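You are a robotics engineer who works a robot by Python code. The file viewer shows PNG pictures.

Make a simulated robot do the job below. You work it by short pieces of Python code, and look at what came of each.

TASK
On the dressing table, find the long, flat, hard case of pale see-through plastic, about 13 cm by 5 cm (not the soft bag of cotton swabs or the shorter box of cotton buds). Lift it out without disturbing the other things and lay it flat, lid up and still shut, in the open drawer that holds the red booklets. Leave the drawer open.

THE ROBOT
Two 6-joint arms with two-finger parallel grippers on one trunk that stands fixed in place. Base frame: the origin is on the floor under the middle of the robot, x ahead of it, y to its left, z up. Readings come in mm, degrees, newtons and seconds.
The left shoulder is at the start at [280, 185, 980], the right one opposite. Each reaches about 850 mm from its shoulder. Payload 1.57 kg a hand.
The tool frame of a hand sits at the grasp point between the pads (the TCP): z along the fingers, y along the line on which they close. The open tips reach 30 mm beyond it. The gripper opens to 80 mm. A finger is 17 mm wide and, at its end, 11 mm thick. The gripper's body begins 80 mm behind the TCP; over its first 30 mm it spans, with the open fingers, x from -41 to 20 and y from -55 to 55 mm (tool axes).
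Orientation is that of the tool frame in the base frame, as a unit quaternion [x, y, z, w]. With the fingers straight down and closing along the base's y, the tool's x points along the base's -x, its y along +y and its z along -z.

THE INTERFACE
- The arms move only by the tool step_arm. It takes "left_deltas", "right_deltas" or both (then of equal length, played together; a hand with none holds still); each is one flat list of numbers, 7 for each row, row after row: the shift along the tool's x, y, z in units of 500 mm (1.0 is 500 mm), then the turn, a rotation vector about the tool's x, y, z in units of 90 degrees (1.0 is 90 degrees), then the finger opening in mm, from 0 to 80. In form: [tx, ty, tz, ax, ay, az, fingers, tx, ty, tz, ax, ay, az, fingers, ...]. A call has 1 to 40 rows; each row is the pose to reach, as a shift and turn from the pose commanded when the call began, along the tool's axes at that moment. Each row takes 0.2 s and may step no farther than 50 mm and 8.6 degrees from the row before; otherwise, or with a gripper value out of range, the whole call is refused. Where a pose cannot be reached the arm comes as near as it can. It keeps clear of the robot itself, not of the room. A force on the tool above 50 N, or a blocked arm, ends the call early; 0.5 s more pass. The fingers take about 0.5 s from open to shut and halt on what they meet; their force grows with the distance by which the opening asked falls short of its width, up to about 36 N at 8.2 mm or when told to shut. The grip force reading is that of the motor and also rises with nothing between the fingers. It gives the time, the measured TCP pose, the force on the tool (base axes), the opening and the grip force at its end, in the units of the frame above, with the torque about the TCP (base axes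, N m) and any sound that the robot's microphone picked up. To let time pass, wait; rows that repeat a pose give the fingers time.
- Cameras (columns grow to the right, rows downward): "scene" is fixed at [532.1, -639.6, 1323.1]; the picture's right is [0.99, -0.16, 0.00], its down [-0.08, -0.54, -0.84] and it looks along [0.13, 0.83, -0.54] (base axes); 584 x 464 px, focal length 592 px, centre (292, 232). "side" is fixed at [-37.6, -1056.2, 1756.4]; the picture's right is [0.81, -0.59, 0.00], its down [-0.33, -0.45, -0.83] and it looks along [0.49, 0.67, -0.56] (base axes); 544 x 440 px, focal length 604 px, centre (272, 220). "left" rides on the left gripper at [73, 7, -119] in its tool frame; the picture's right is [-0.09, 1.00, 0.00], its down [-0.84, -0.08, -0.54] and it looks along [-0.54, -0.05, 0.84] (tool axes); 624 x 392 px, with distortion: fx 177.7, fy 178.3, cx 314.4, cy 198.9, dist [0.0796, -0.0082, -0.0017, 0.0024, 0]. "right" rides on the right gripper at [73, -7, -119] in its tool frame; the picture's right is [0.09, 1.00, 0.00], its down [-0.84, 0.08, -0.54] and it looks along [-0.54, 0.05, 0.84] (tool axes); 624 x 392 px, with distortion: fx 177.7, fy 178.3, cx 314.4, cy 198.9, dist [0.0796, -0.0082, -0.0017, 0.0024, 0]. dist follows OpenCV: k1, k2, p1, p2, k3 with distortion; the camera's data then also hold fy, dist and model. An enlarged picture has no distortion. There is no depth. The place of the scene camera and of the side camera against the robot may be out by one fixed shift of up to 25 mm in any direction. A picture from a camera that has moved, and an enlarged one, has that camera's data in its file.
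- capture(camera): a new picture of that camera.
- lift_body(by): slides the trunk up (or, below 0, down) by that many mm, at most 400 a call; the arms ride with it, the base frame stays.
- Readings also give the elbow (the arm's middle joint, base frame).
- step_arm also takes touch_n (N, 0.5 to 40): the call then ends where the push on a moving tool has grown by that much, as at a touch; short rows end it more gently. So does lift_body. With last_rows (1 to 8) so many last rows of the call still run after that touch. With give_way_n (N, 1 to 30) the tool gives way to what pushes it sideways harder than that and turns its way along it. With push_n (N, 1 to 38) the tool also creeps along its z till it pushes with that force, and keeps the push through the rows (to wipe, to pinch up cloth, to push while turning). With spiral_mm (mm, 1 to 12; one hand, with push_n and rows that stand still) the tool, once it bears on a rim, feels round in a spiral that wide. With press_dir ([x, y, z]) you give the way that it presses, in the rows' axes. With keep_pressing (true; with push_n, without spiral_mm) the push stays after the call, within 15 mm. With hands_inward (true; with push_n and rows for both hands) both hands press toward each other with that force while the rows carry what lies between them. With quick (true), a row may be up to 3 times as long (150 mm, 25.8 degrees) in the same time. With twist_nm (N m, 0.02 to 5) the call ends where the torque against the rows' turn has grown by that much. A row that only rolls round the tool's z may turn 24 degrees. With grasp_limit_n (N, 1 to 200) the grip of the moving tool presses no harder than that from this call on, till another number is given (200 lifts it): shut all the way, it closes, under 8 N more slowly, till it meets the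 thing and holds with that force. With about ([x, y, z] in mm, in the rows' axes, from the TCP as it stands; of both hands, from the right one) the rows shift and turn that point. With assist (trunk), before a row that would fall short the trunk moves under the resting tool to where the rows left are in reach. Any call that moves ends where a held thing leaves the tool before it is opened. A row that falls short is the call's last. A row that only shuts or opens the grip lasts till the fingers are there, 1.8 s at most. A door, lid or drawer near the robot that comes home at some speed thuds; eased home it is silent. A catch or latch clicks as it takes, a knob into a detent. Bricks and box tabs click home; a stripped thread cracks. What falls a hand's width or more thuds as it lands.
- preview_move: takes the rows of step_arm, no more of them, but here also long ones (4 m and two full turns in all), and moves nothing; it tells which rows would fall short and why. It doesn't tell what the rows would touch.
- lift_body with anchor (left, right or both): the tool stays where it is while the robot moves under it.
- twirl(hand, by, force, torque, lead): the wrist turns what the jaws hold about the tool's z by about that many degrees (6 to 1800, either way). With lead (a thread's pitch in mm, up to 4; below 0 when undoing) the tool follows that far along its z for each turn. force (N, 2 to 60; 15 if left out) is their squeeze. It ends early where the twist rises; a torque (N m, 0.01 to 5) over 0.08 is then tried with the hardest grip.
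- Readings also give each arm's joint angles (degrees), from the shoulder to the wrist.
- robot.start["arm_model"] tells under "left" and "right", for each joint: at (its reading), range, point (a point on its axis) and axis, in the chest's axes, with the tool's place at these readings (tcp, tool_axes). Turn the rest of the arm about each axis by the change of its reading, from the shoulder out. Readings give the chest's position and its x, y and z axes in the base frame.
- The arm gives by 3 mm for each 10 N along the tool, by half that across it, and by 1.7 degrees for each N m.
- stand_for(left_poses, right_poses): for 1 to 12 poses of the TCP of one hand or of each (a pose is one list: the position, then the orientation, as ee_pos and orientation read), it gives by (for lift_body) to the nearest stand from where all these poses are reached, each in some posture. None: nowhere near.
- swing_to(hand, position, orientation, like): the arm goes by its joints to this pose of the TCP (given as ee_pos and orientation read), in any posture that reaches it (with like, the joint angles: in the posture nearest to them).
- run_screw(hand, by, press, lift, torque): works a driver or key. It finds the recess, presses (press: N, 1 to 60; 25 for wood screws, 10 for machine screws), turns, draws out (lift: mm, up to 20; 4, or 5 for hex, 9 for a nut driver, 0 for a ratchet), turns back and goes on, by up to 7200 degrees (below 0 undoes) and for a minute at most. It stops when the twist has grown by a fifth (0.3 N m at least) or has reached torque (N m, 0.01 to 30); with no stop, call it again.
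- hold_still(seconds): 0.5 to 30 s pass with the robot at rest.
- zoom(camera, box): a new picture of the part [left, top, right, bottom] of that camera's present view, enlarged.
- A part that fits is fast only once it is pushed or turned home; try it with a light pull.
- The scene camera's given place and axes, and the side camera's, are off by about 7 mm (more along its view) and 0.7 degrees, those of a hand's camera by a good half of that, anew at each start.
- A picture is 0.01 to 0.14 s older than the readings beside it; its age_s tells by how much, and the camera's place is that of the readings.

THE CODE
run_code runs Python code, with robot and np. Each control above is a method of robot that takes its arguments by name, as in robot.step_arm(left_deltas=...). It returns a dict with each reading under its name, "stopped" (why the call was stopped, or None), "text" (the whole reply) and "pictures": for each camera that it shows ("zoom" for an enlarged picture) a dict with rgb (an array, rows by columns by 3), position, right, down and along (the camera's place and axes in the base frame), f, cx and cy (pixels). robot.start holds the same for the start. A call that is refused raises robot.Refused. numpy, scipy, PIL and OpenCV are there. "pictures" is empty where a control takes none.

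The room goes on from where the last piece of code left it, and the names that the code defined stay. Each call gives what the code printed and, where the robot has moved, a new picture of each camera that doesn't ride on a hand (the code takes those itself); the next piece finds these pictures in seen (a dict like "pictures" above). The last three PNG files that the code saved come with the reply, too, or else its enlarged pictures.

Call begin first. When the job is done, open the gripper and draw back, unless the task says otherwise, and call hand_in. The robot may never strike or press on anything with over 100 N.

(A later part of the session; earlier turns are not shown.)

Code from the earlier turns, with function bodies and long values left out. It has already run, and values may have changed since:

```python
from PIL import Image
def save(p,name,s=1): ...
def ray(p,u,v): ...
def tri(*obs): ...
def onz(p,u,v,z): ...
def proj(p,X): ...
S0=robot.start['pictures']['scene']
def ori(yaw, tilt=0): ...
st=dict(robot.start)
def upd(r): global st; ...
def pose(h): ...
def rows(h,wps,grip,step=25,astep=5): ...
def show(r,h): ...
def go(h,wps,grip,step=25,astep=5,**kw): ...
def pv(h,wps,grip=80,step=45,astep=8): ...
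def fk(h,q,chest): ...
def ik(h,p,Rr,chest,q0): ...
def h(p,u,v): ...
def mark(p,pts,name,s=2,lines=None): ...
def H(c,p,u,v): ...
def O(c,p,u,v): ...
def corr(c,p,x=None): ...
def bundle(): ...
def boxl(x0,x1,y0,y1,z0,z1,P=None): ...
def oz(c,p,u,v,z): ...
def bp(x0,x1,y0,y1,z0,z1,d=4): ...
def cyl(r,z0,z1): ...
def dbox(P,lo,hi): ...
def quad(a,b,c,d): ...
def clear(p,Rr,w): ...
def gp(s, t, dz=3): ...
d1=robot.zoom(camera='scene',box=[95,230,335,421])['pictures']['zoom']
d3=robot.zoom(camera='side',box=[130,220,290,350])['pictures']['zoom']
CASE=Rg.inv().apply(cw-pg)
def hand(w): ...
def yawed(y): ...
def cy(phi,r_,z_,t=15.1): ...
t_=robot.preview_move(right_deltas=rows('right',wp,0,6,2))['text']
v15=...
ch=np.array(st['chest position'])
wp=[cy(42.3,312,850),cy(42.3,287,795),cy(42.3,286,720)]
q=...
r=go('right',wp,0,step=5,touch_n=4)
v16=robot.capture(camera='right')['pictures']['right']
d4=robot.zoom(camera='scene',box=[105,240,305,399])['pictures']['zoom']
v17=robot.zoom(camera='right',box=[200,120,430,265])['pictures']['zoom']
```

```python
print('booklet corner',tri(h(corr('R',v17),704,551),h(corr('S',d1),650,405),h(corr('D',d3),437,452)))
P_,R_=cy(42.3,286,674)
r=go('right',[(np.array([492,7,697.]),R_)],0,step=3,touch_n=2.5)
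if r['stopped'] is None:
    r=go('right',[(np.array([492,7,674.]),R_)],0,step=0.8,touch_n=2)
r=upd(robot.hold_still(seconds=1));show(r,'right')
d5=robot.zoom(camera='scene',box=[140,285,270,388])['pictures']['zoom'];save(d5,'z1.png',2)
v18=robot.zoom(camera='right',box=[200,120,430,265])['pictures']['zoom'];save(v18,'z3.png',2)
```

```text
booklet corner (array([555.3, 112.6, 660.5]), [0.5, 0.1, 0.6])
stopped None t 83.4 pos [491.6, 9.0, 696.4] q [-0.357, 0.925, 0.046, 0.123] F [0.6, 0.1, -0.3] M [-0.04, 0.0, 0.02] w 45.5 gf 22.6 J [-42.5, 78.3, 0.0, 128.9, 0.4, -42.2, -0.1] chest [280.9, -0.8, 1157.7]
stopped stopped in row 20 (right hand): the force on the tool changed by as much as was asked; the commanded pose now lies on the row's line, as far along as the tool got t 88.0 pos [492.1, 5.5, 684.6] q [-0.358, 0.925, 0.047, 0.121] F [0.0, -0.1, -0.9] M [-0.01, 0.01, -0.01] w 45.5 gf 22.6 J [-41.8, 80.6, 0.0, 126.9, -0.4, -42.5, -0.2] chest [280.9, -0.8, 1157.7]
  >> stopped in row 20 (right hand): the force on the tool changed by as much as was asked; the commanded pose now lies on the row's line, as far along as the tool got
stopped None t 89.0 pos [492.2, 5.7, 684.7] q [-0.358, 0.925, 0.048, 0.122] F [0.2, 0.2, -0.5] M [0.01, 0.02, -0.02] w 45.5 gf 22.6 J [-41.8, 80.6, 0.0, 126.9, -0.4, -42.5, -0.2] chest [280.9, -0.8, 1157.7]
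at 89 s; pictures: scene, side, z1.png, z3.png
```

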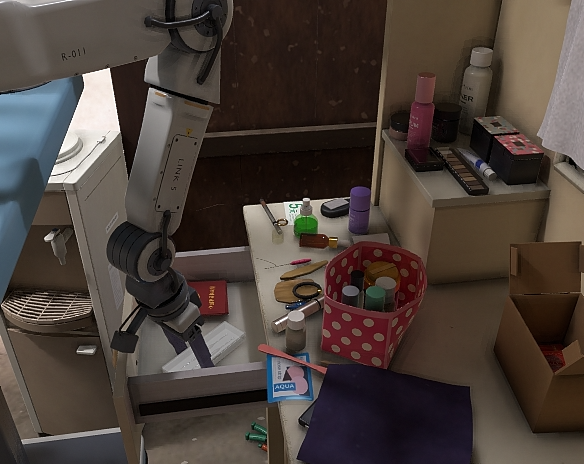

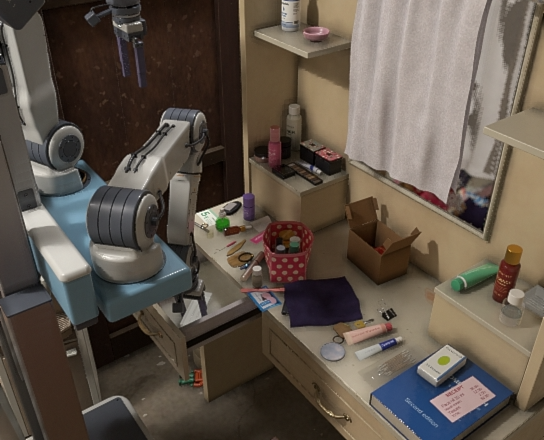

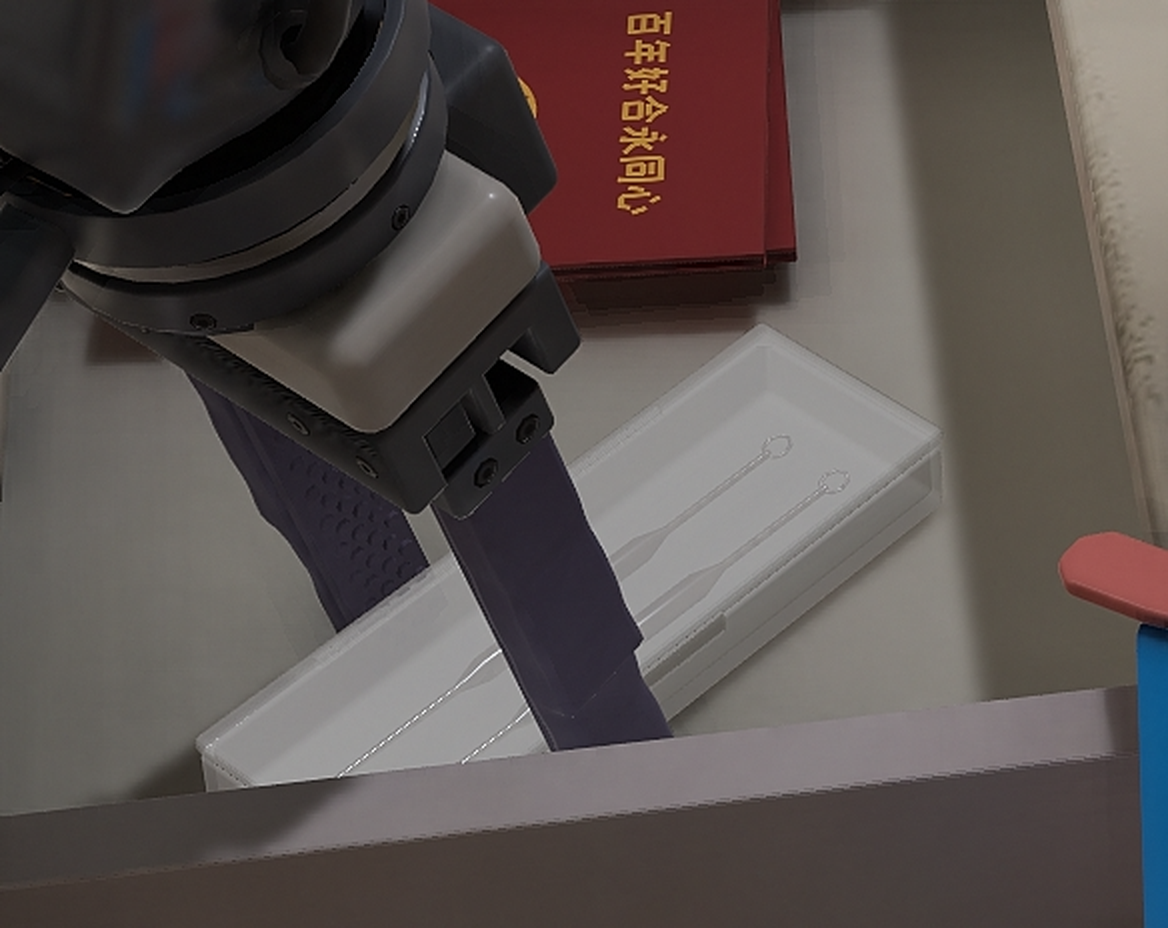

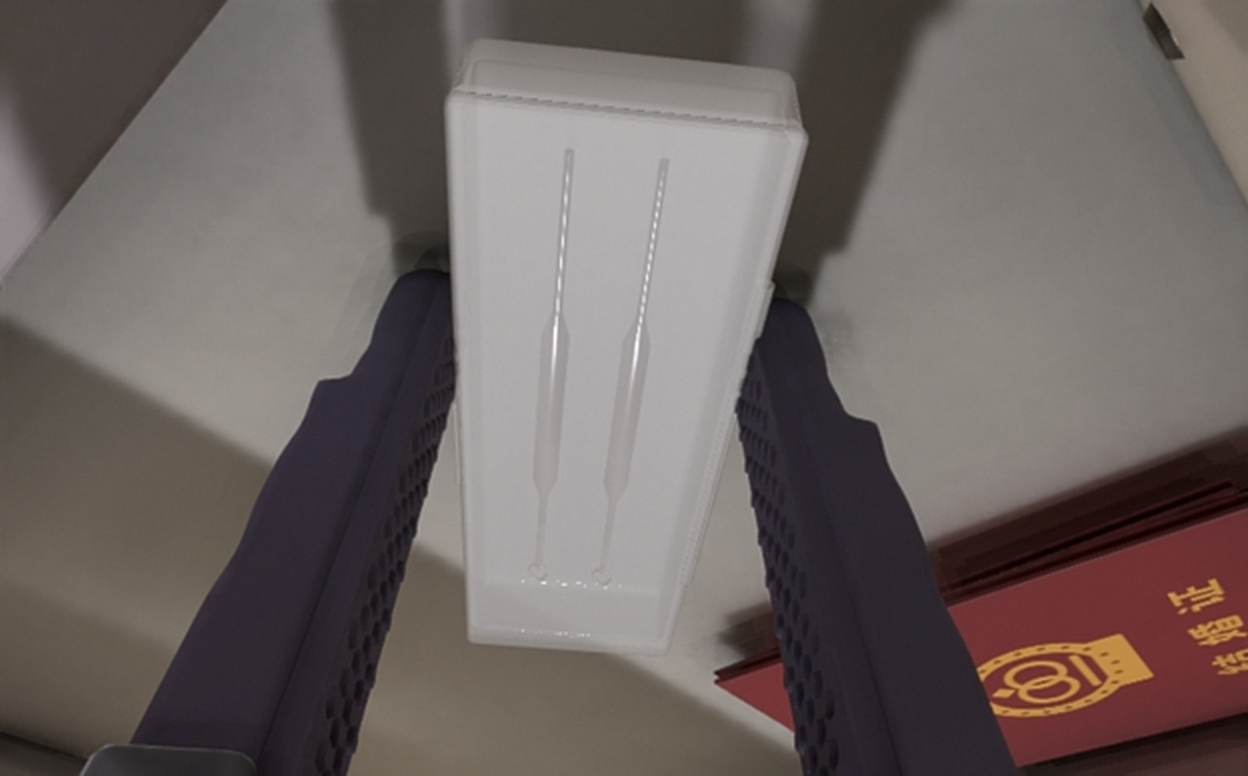

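```python
for i in range(5):
    p_,Rr=pose('right')
    r=upd(robot.step_arm(right_deltas=list(Rr.inv().apply([0,0,-1.0])/500)+[0,0,0,0]))
    r=upd(robot.hold_still(seconds=1));show(r,'right')
    if r['right_force'][2]>1.5: break
d5=robot.zoom(camera='scene',box=[140,285,270,388])['pictures']['zoom'];save(d5,'z1.png',2)
v18=robot.zoom(camera='right',box=[200,120,430,265])['pictures']['zoom'];save(v18,'z3.png',2)
```

```text
stopped None t 90.4 pos [491.9, 5.8, 682.5] q [-0.358, 0.924, 0.048, 0.123] F [-0.1, 0.1, 2.1] M [0.02, -0.08, 0.03] w 45.5 gf 22.5 J [-41.8, 80.8, 0.0, 126.8, -0.2, -42.8, -0.3] chest [280.9, -0.8, 1157.7]
at 90 s; pictures: scene, side, z1.png, z3.png
```

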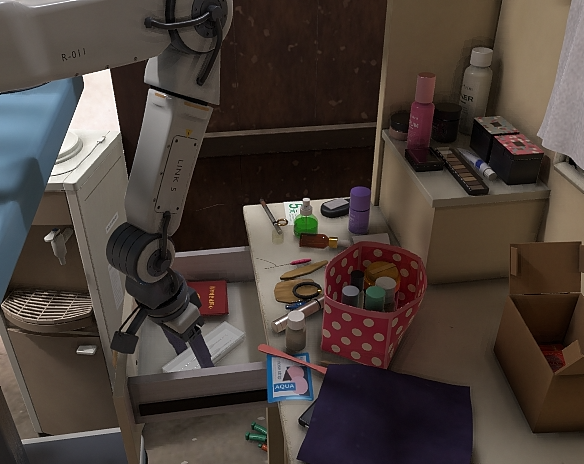

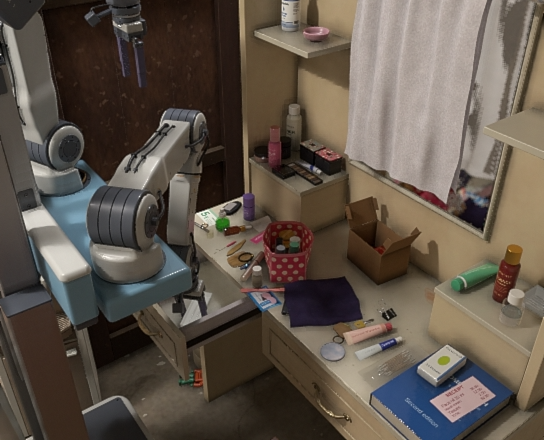

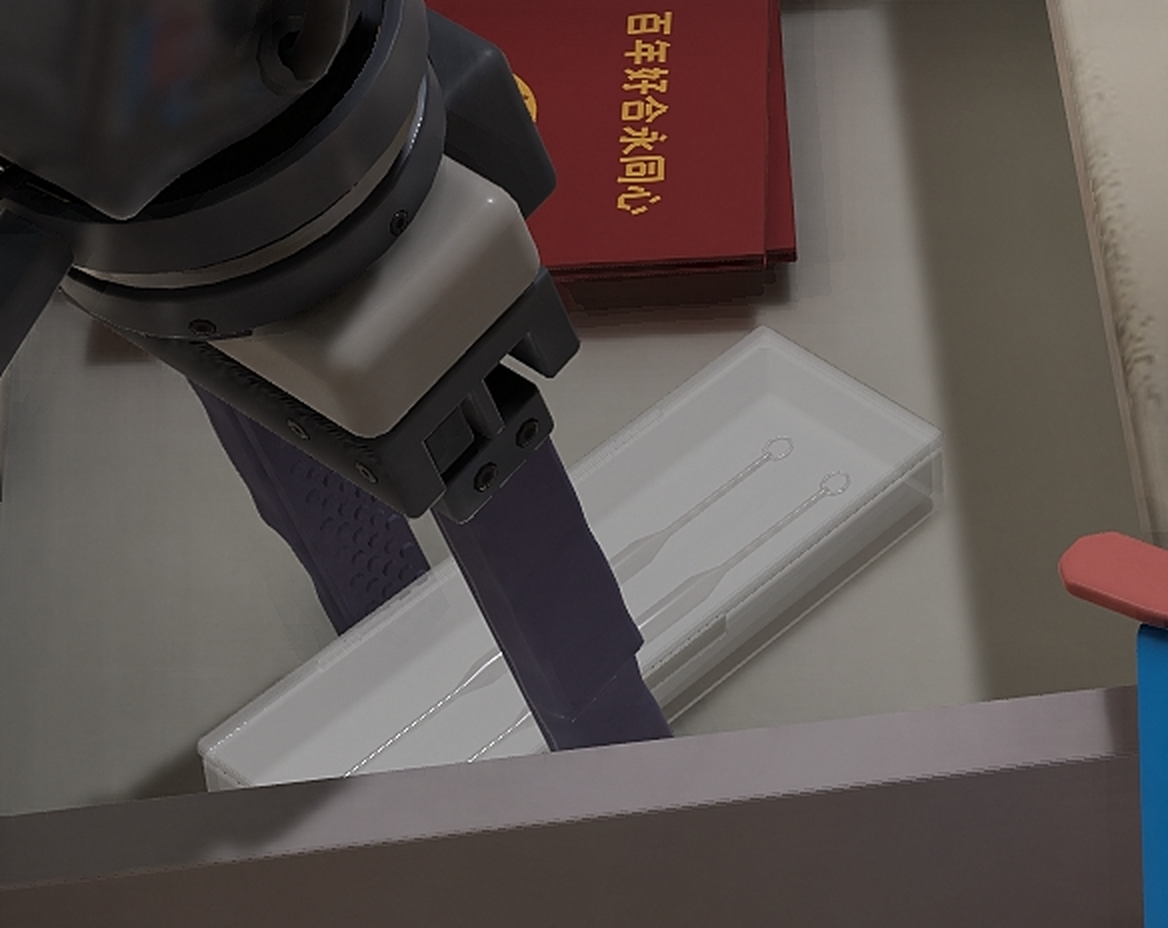

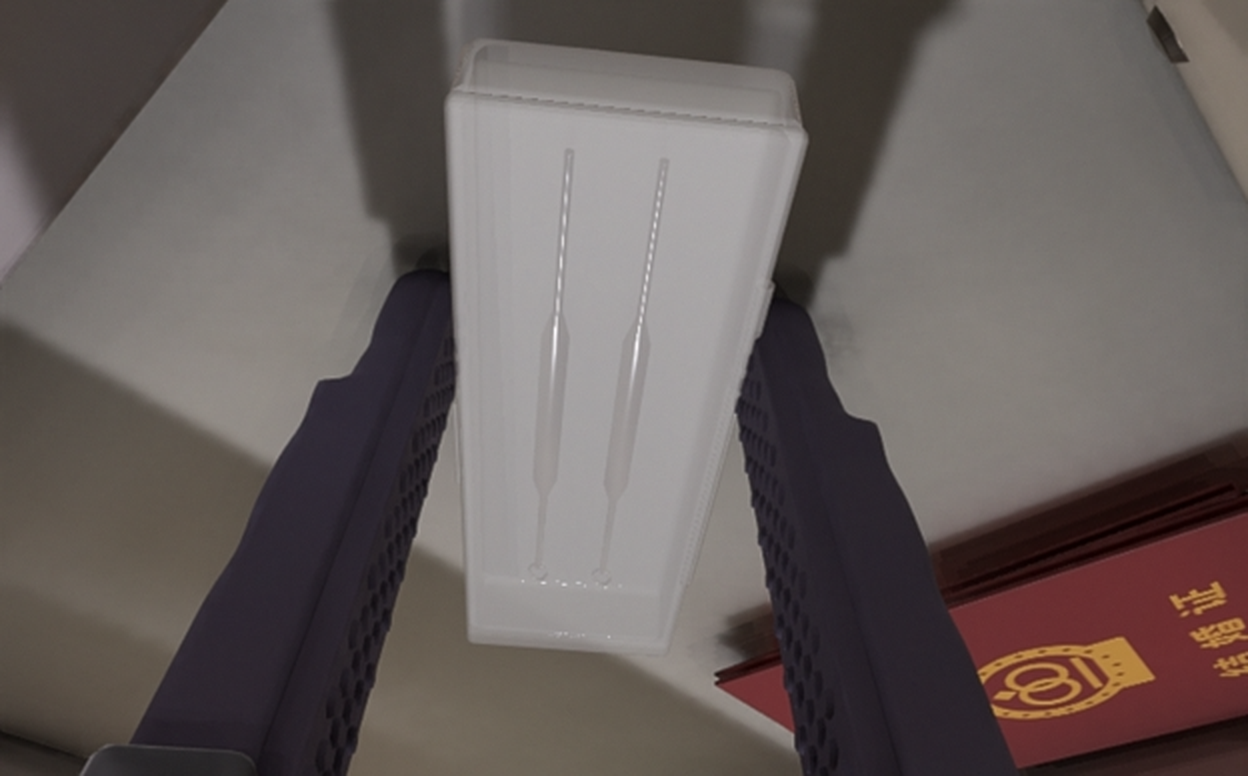

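```python
r=upd(robot.step_arm(right_deltas=[0,0,0,0,0,0,50]+[0,0,0,0,0,0,56]+[0,0,0,0,0,0,64]*3));show(r,'right')
if r['right_gripper_width']>60:
    p_,Rr=pose('right')
    r=go('right',[(p_+[0,0,35],Rr)],64,step=4)
    r=go('right',[cy(42.3,290,795),cy(42.3,315,860)],64,step=12)
d6=robot.zoom(camera='scene',box=[120,270,290,405])['pictures']['zoom'];save(d6,'z1.png',2)
v19=robot.zoom(camera='right',box=[200,30,440,181])['pictures']['zoom'];save(v19,'z3.png',2)
```

```text
stopped None t 92.2 pos [492.2, 5.5, 682.5] q [-0.357, 0.925, 0.049, 0.12] F [0.2, 0.1, 0.4] M [-0.02, 0.01, -0.02] w 64.5 gf 0.1 J [-41.5, 80.7, 0.0, 126.7, -0.7, -42.2, -0.1] chest [280.9, -0.9, 1157.7]
stopped None t 94.5 pos [492.2, 4.8, 718.1] q [-0.358, 0.925, 0.05, 0.12] F [-0.3, 0.1, -0.3] M [0.03, 0.02, -0.03] w 64.5 gf 0.0 J [-41.4, 74.5, 0.0, 132.2, -0.8, -41.5, -0.1] chest [280.9, -0.9, 1157.7]
stopped None t 97.5 pos [512.7, 29.8, 858.0] q [-0.357, 0.925, 0.047, 0.123] F [0.1, -0.4, 1.2] M [0.0, -0.01, 0.0] w 64.5 gf 0.0 J [-42.8, 43.9, 0.0, 142.3, 0.5, -21.4, 0.0] chest [280.9, -0.9, 1157.7]
at 97 s; pictures: scene, side, z1.png, z3.png
```

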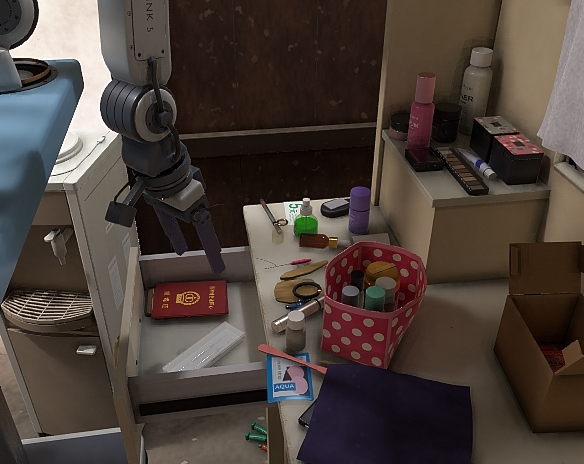

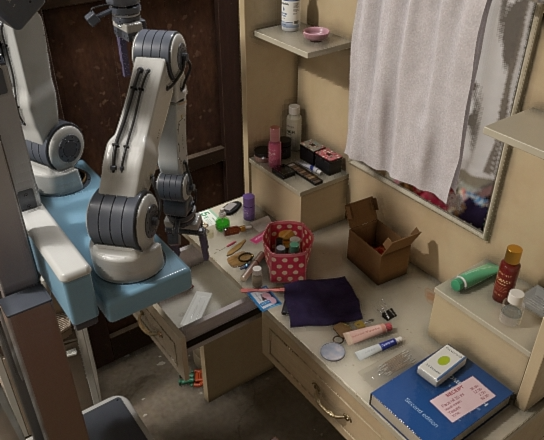

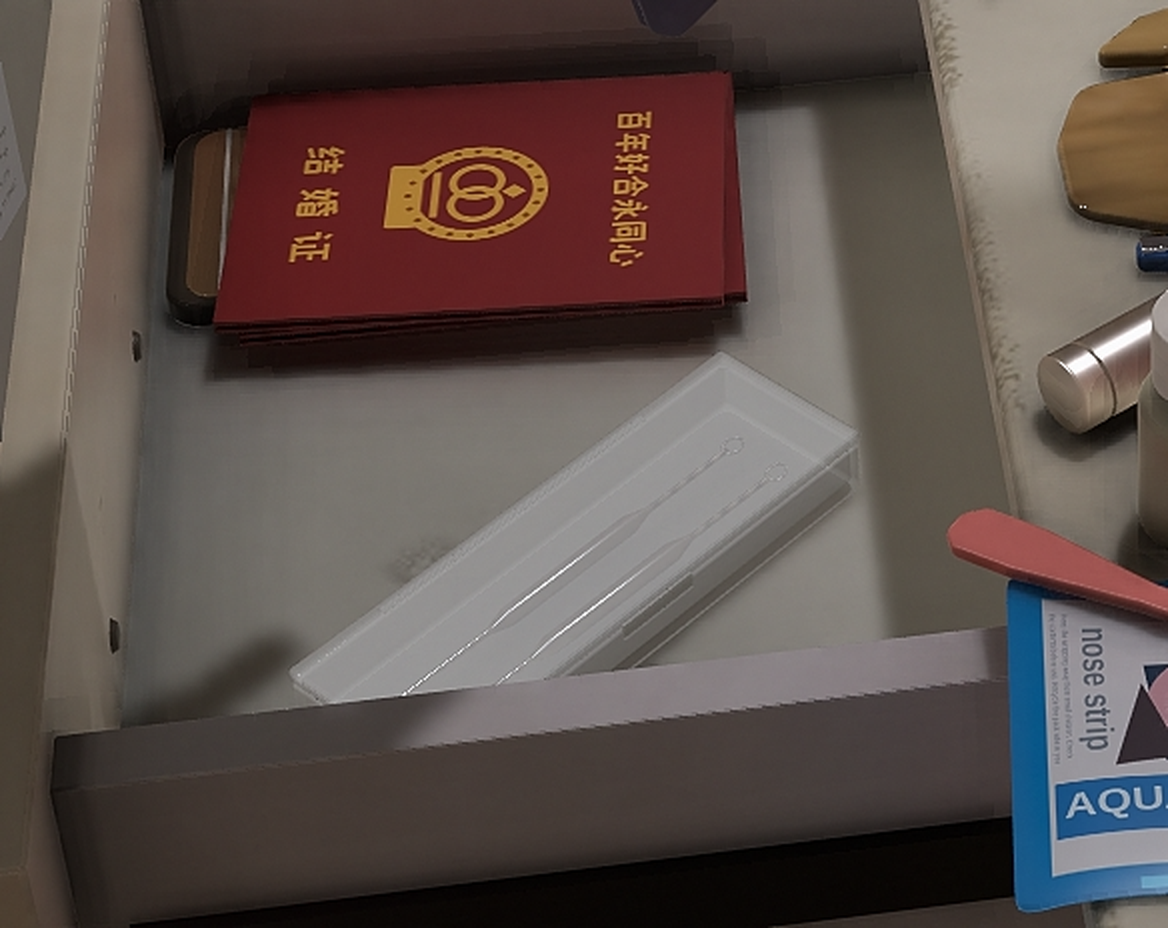

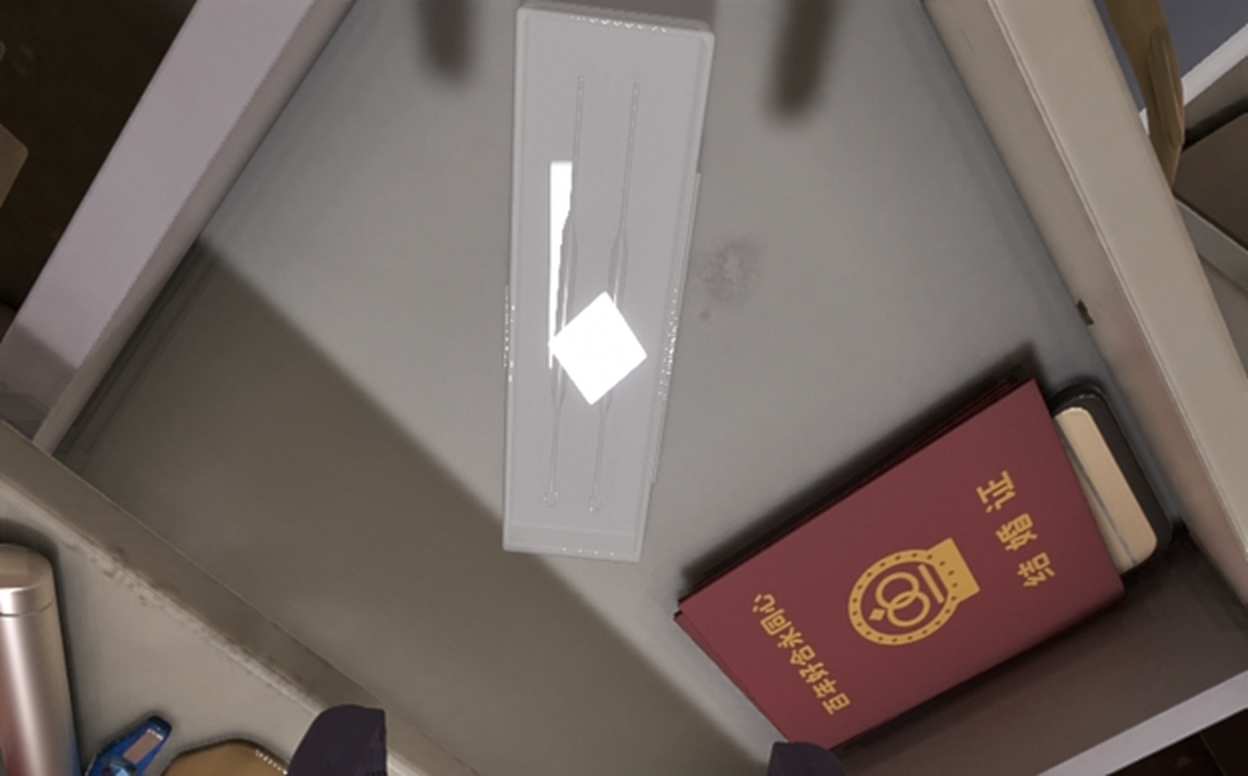

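```python
wp=[cy(42.3,325,900),cy(42.3,325,1060)]
t_=robot.preview_move(right_deltas=rows('right',wp,80,12,2))['text'];print(t_)
if t_.startswith('every row'): r=go('right',wp,80,step=12,astep=2)
r=upd(robot.hold_still(seconds=2))
S1=robot.capture(camera='scene')['pictures']['scene'];D1=robot.capture(camera='side')['pictures']['side']
Image.fromarray(np.hstack([S0['rgb'],S1['rgb']])).resize((1752,696),Image.LANCZOS).save('z1.png')
k=robot.zoom(camera='side',box=[424,215,544,335])['pictures']['zoom'];save(k,'z2.png',1.5)
d6=robot.zoom(camera='scene',box=[150,305,260,392])['pictures']['zoom'];save(d6,'z3.png',1.5)
```

```text
every row is in reach
stopped None t 101.6 pos [520.0, 34.8, 1063.4] q [-0.359, 0.925, 0.044, 0.121] F [0.4, 0.2, 0.7] M [0.0, -0.02, -0.04] w 80.3 gf 0.1 J [-42.6, 3.7, 0.0, 136.9, -0.6, 24.5, 0.7] chest [280.8, -0.9, 1157.7]
at 104 s; pictures: scene, side, z1.png, z2.png, z3.png
```

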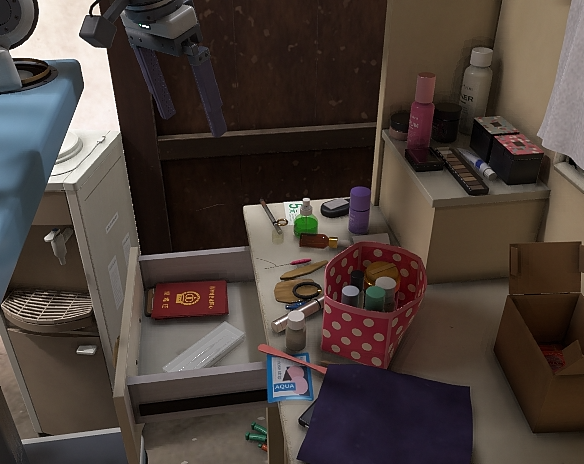

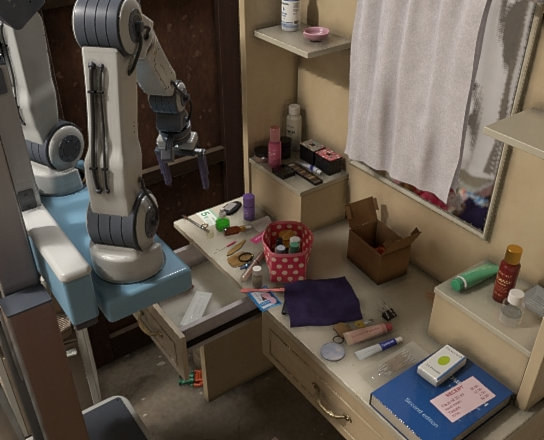

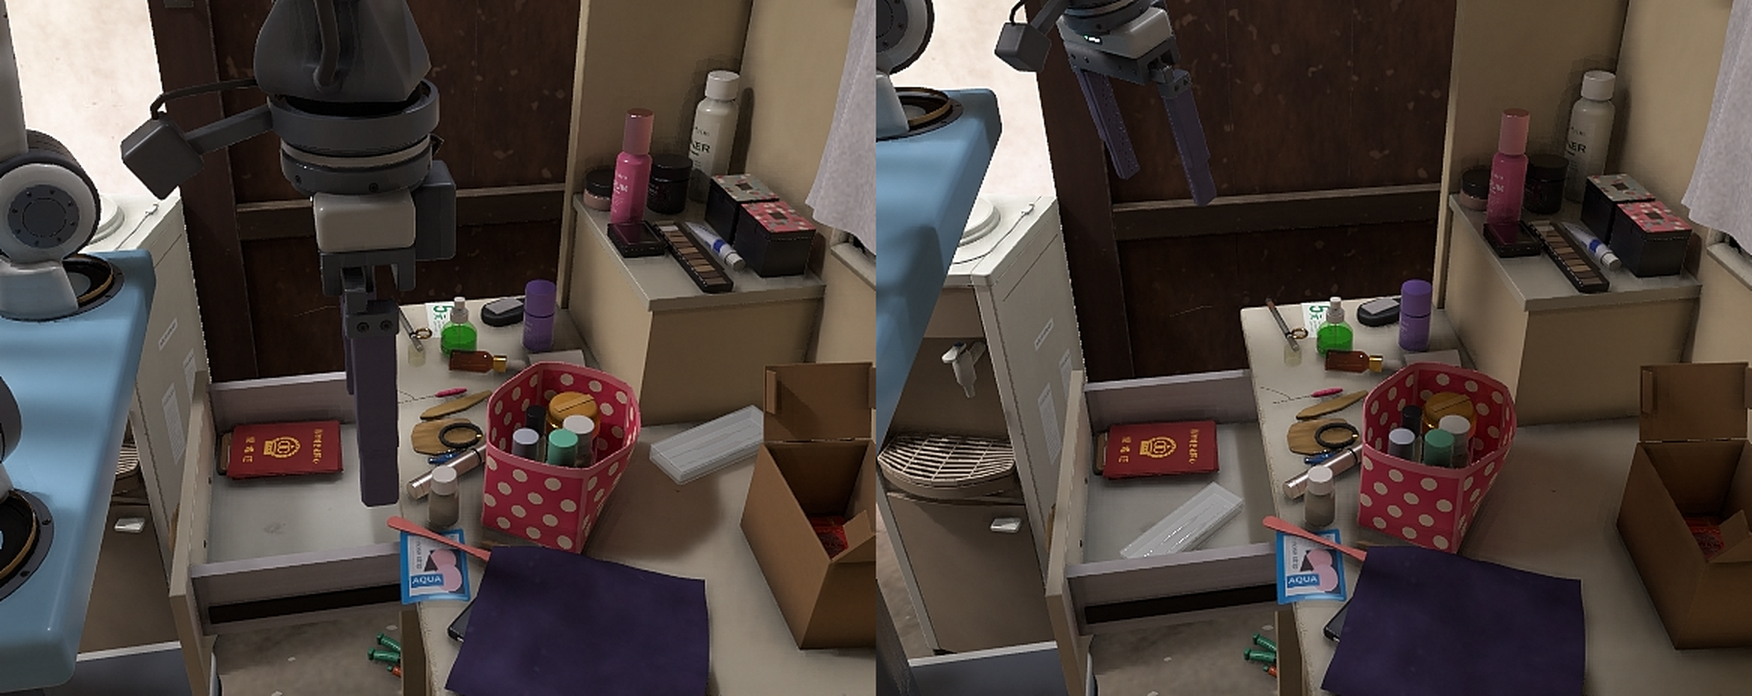

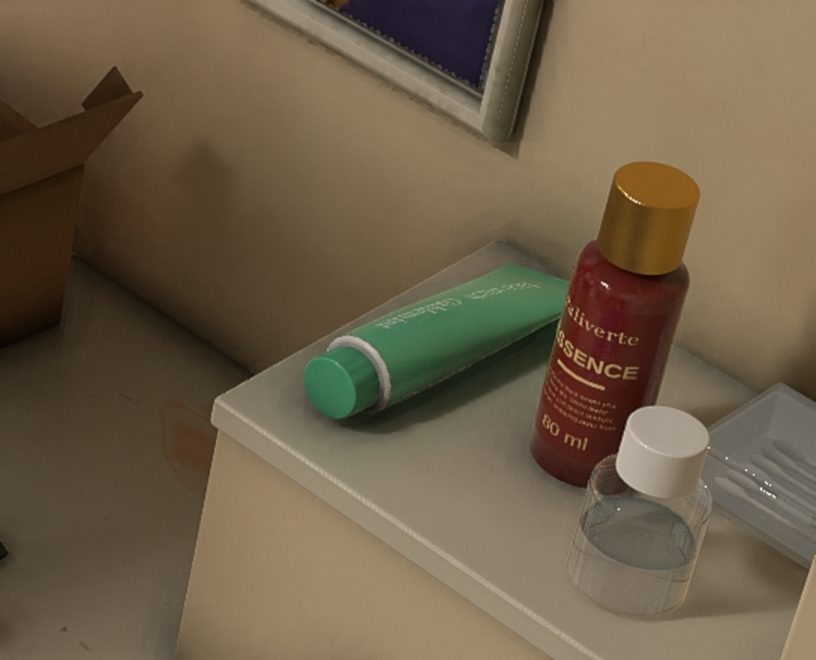

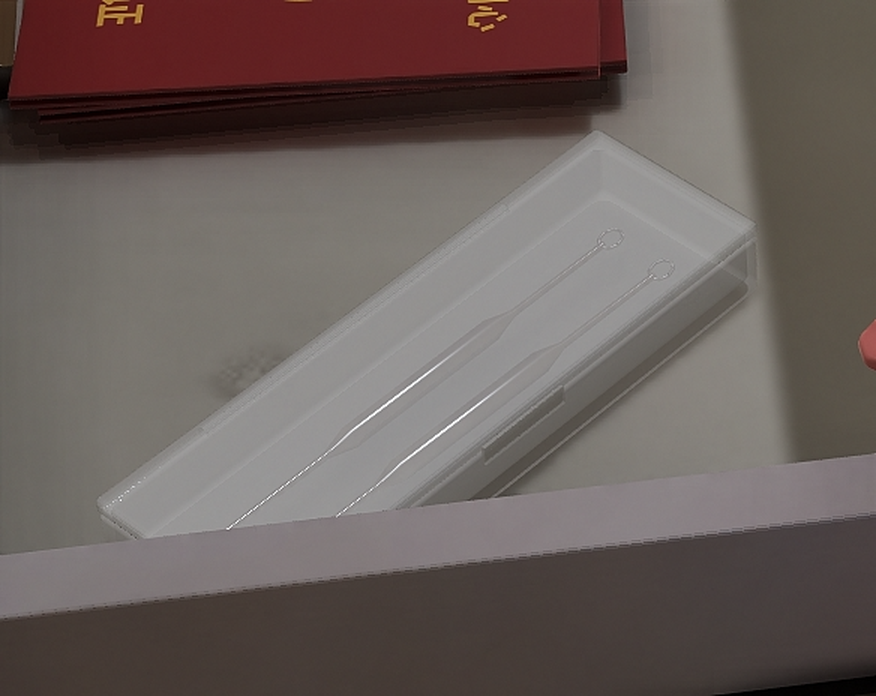

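Request:
hand_in()

```text
Handed in.
```

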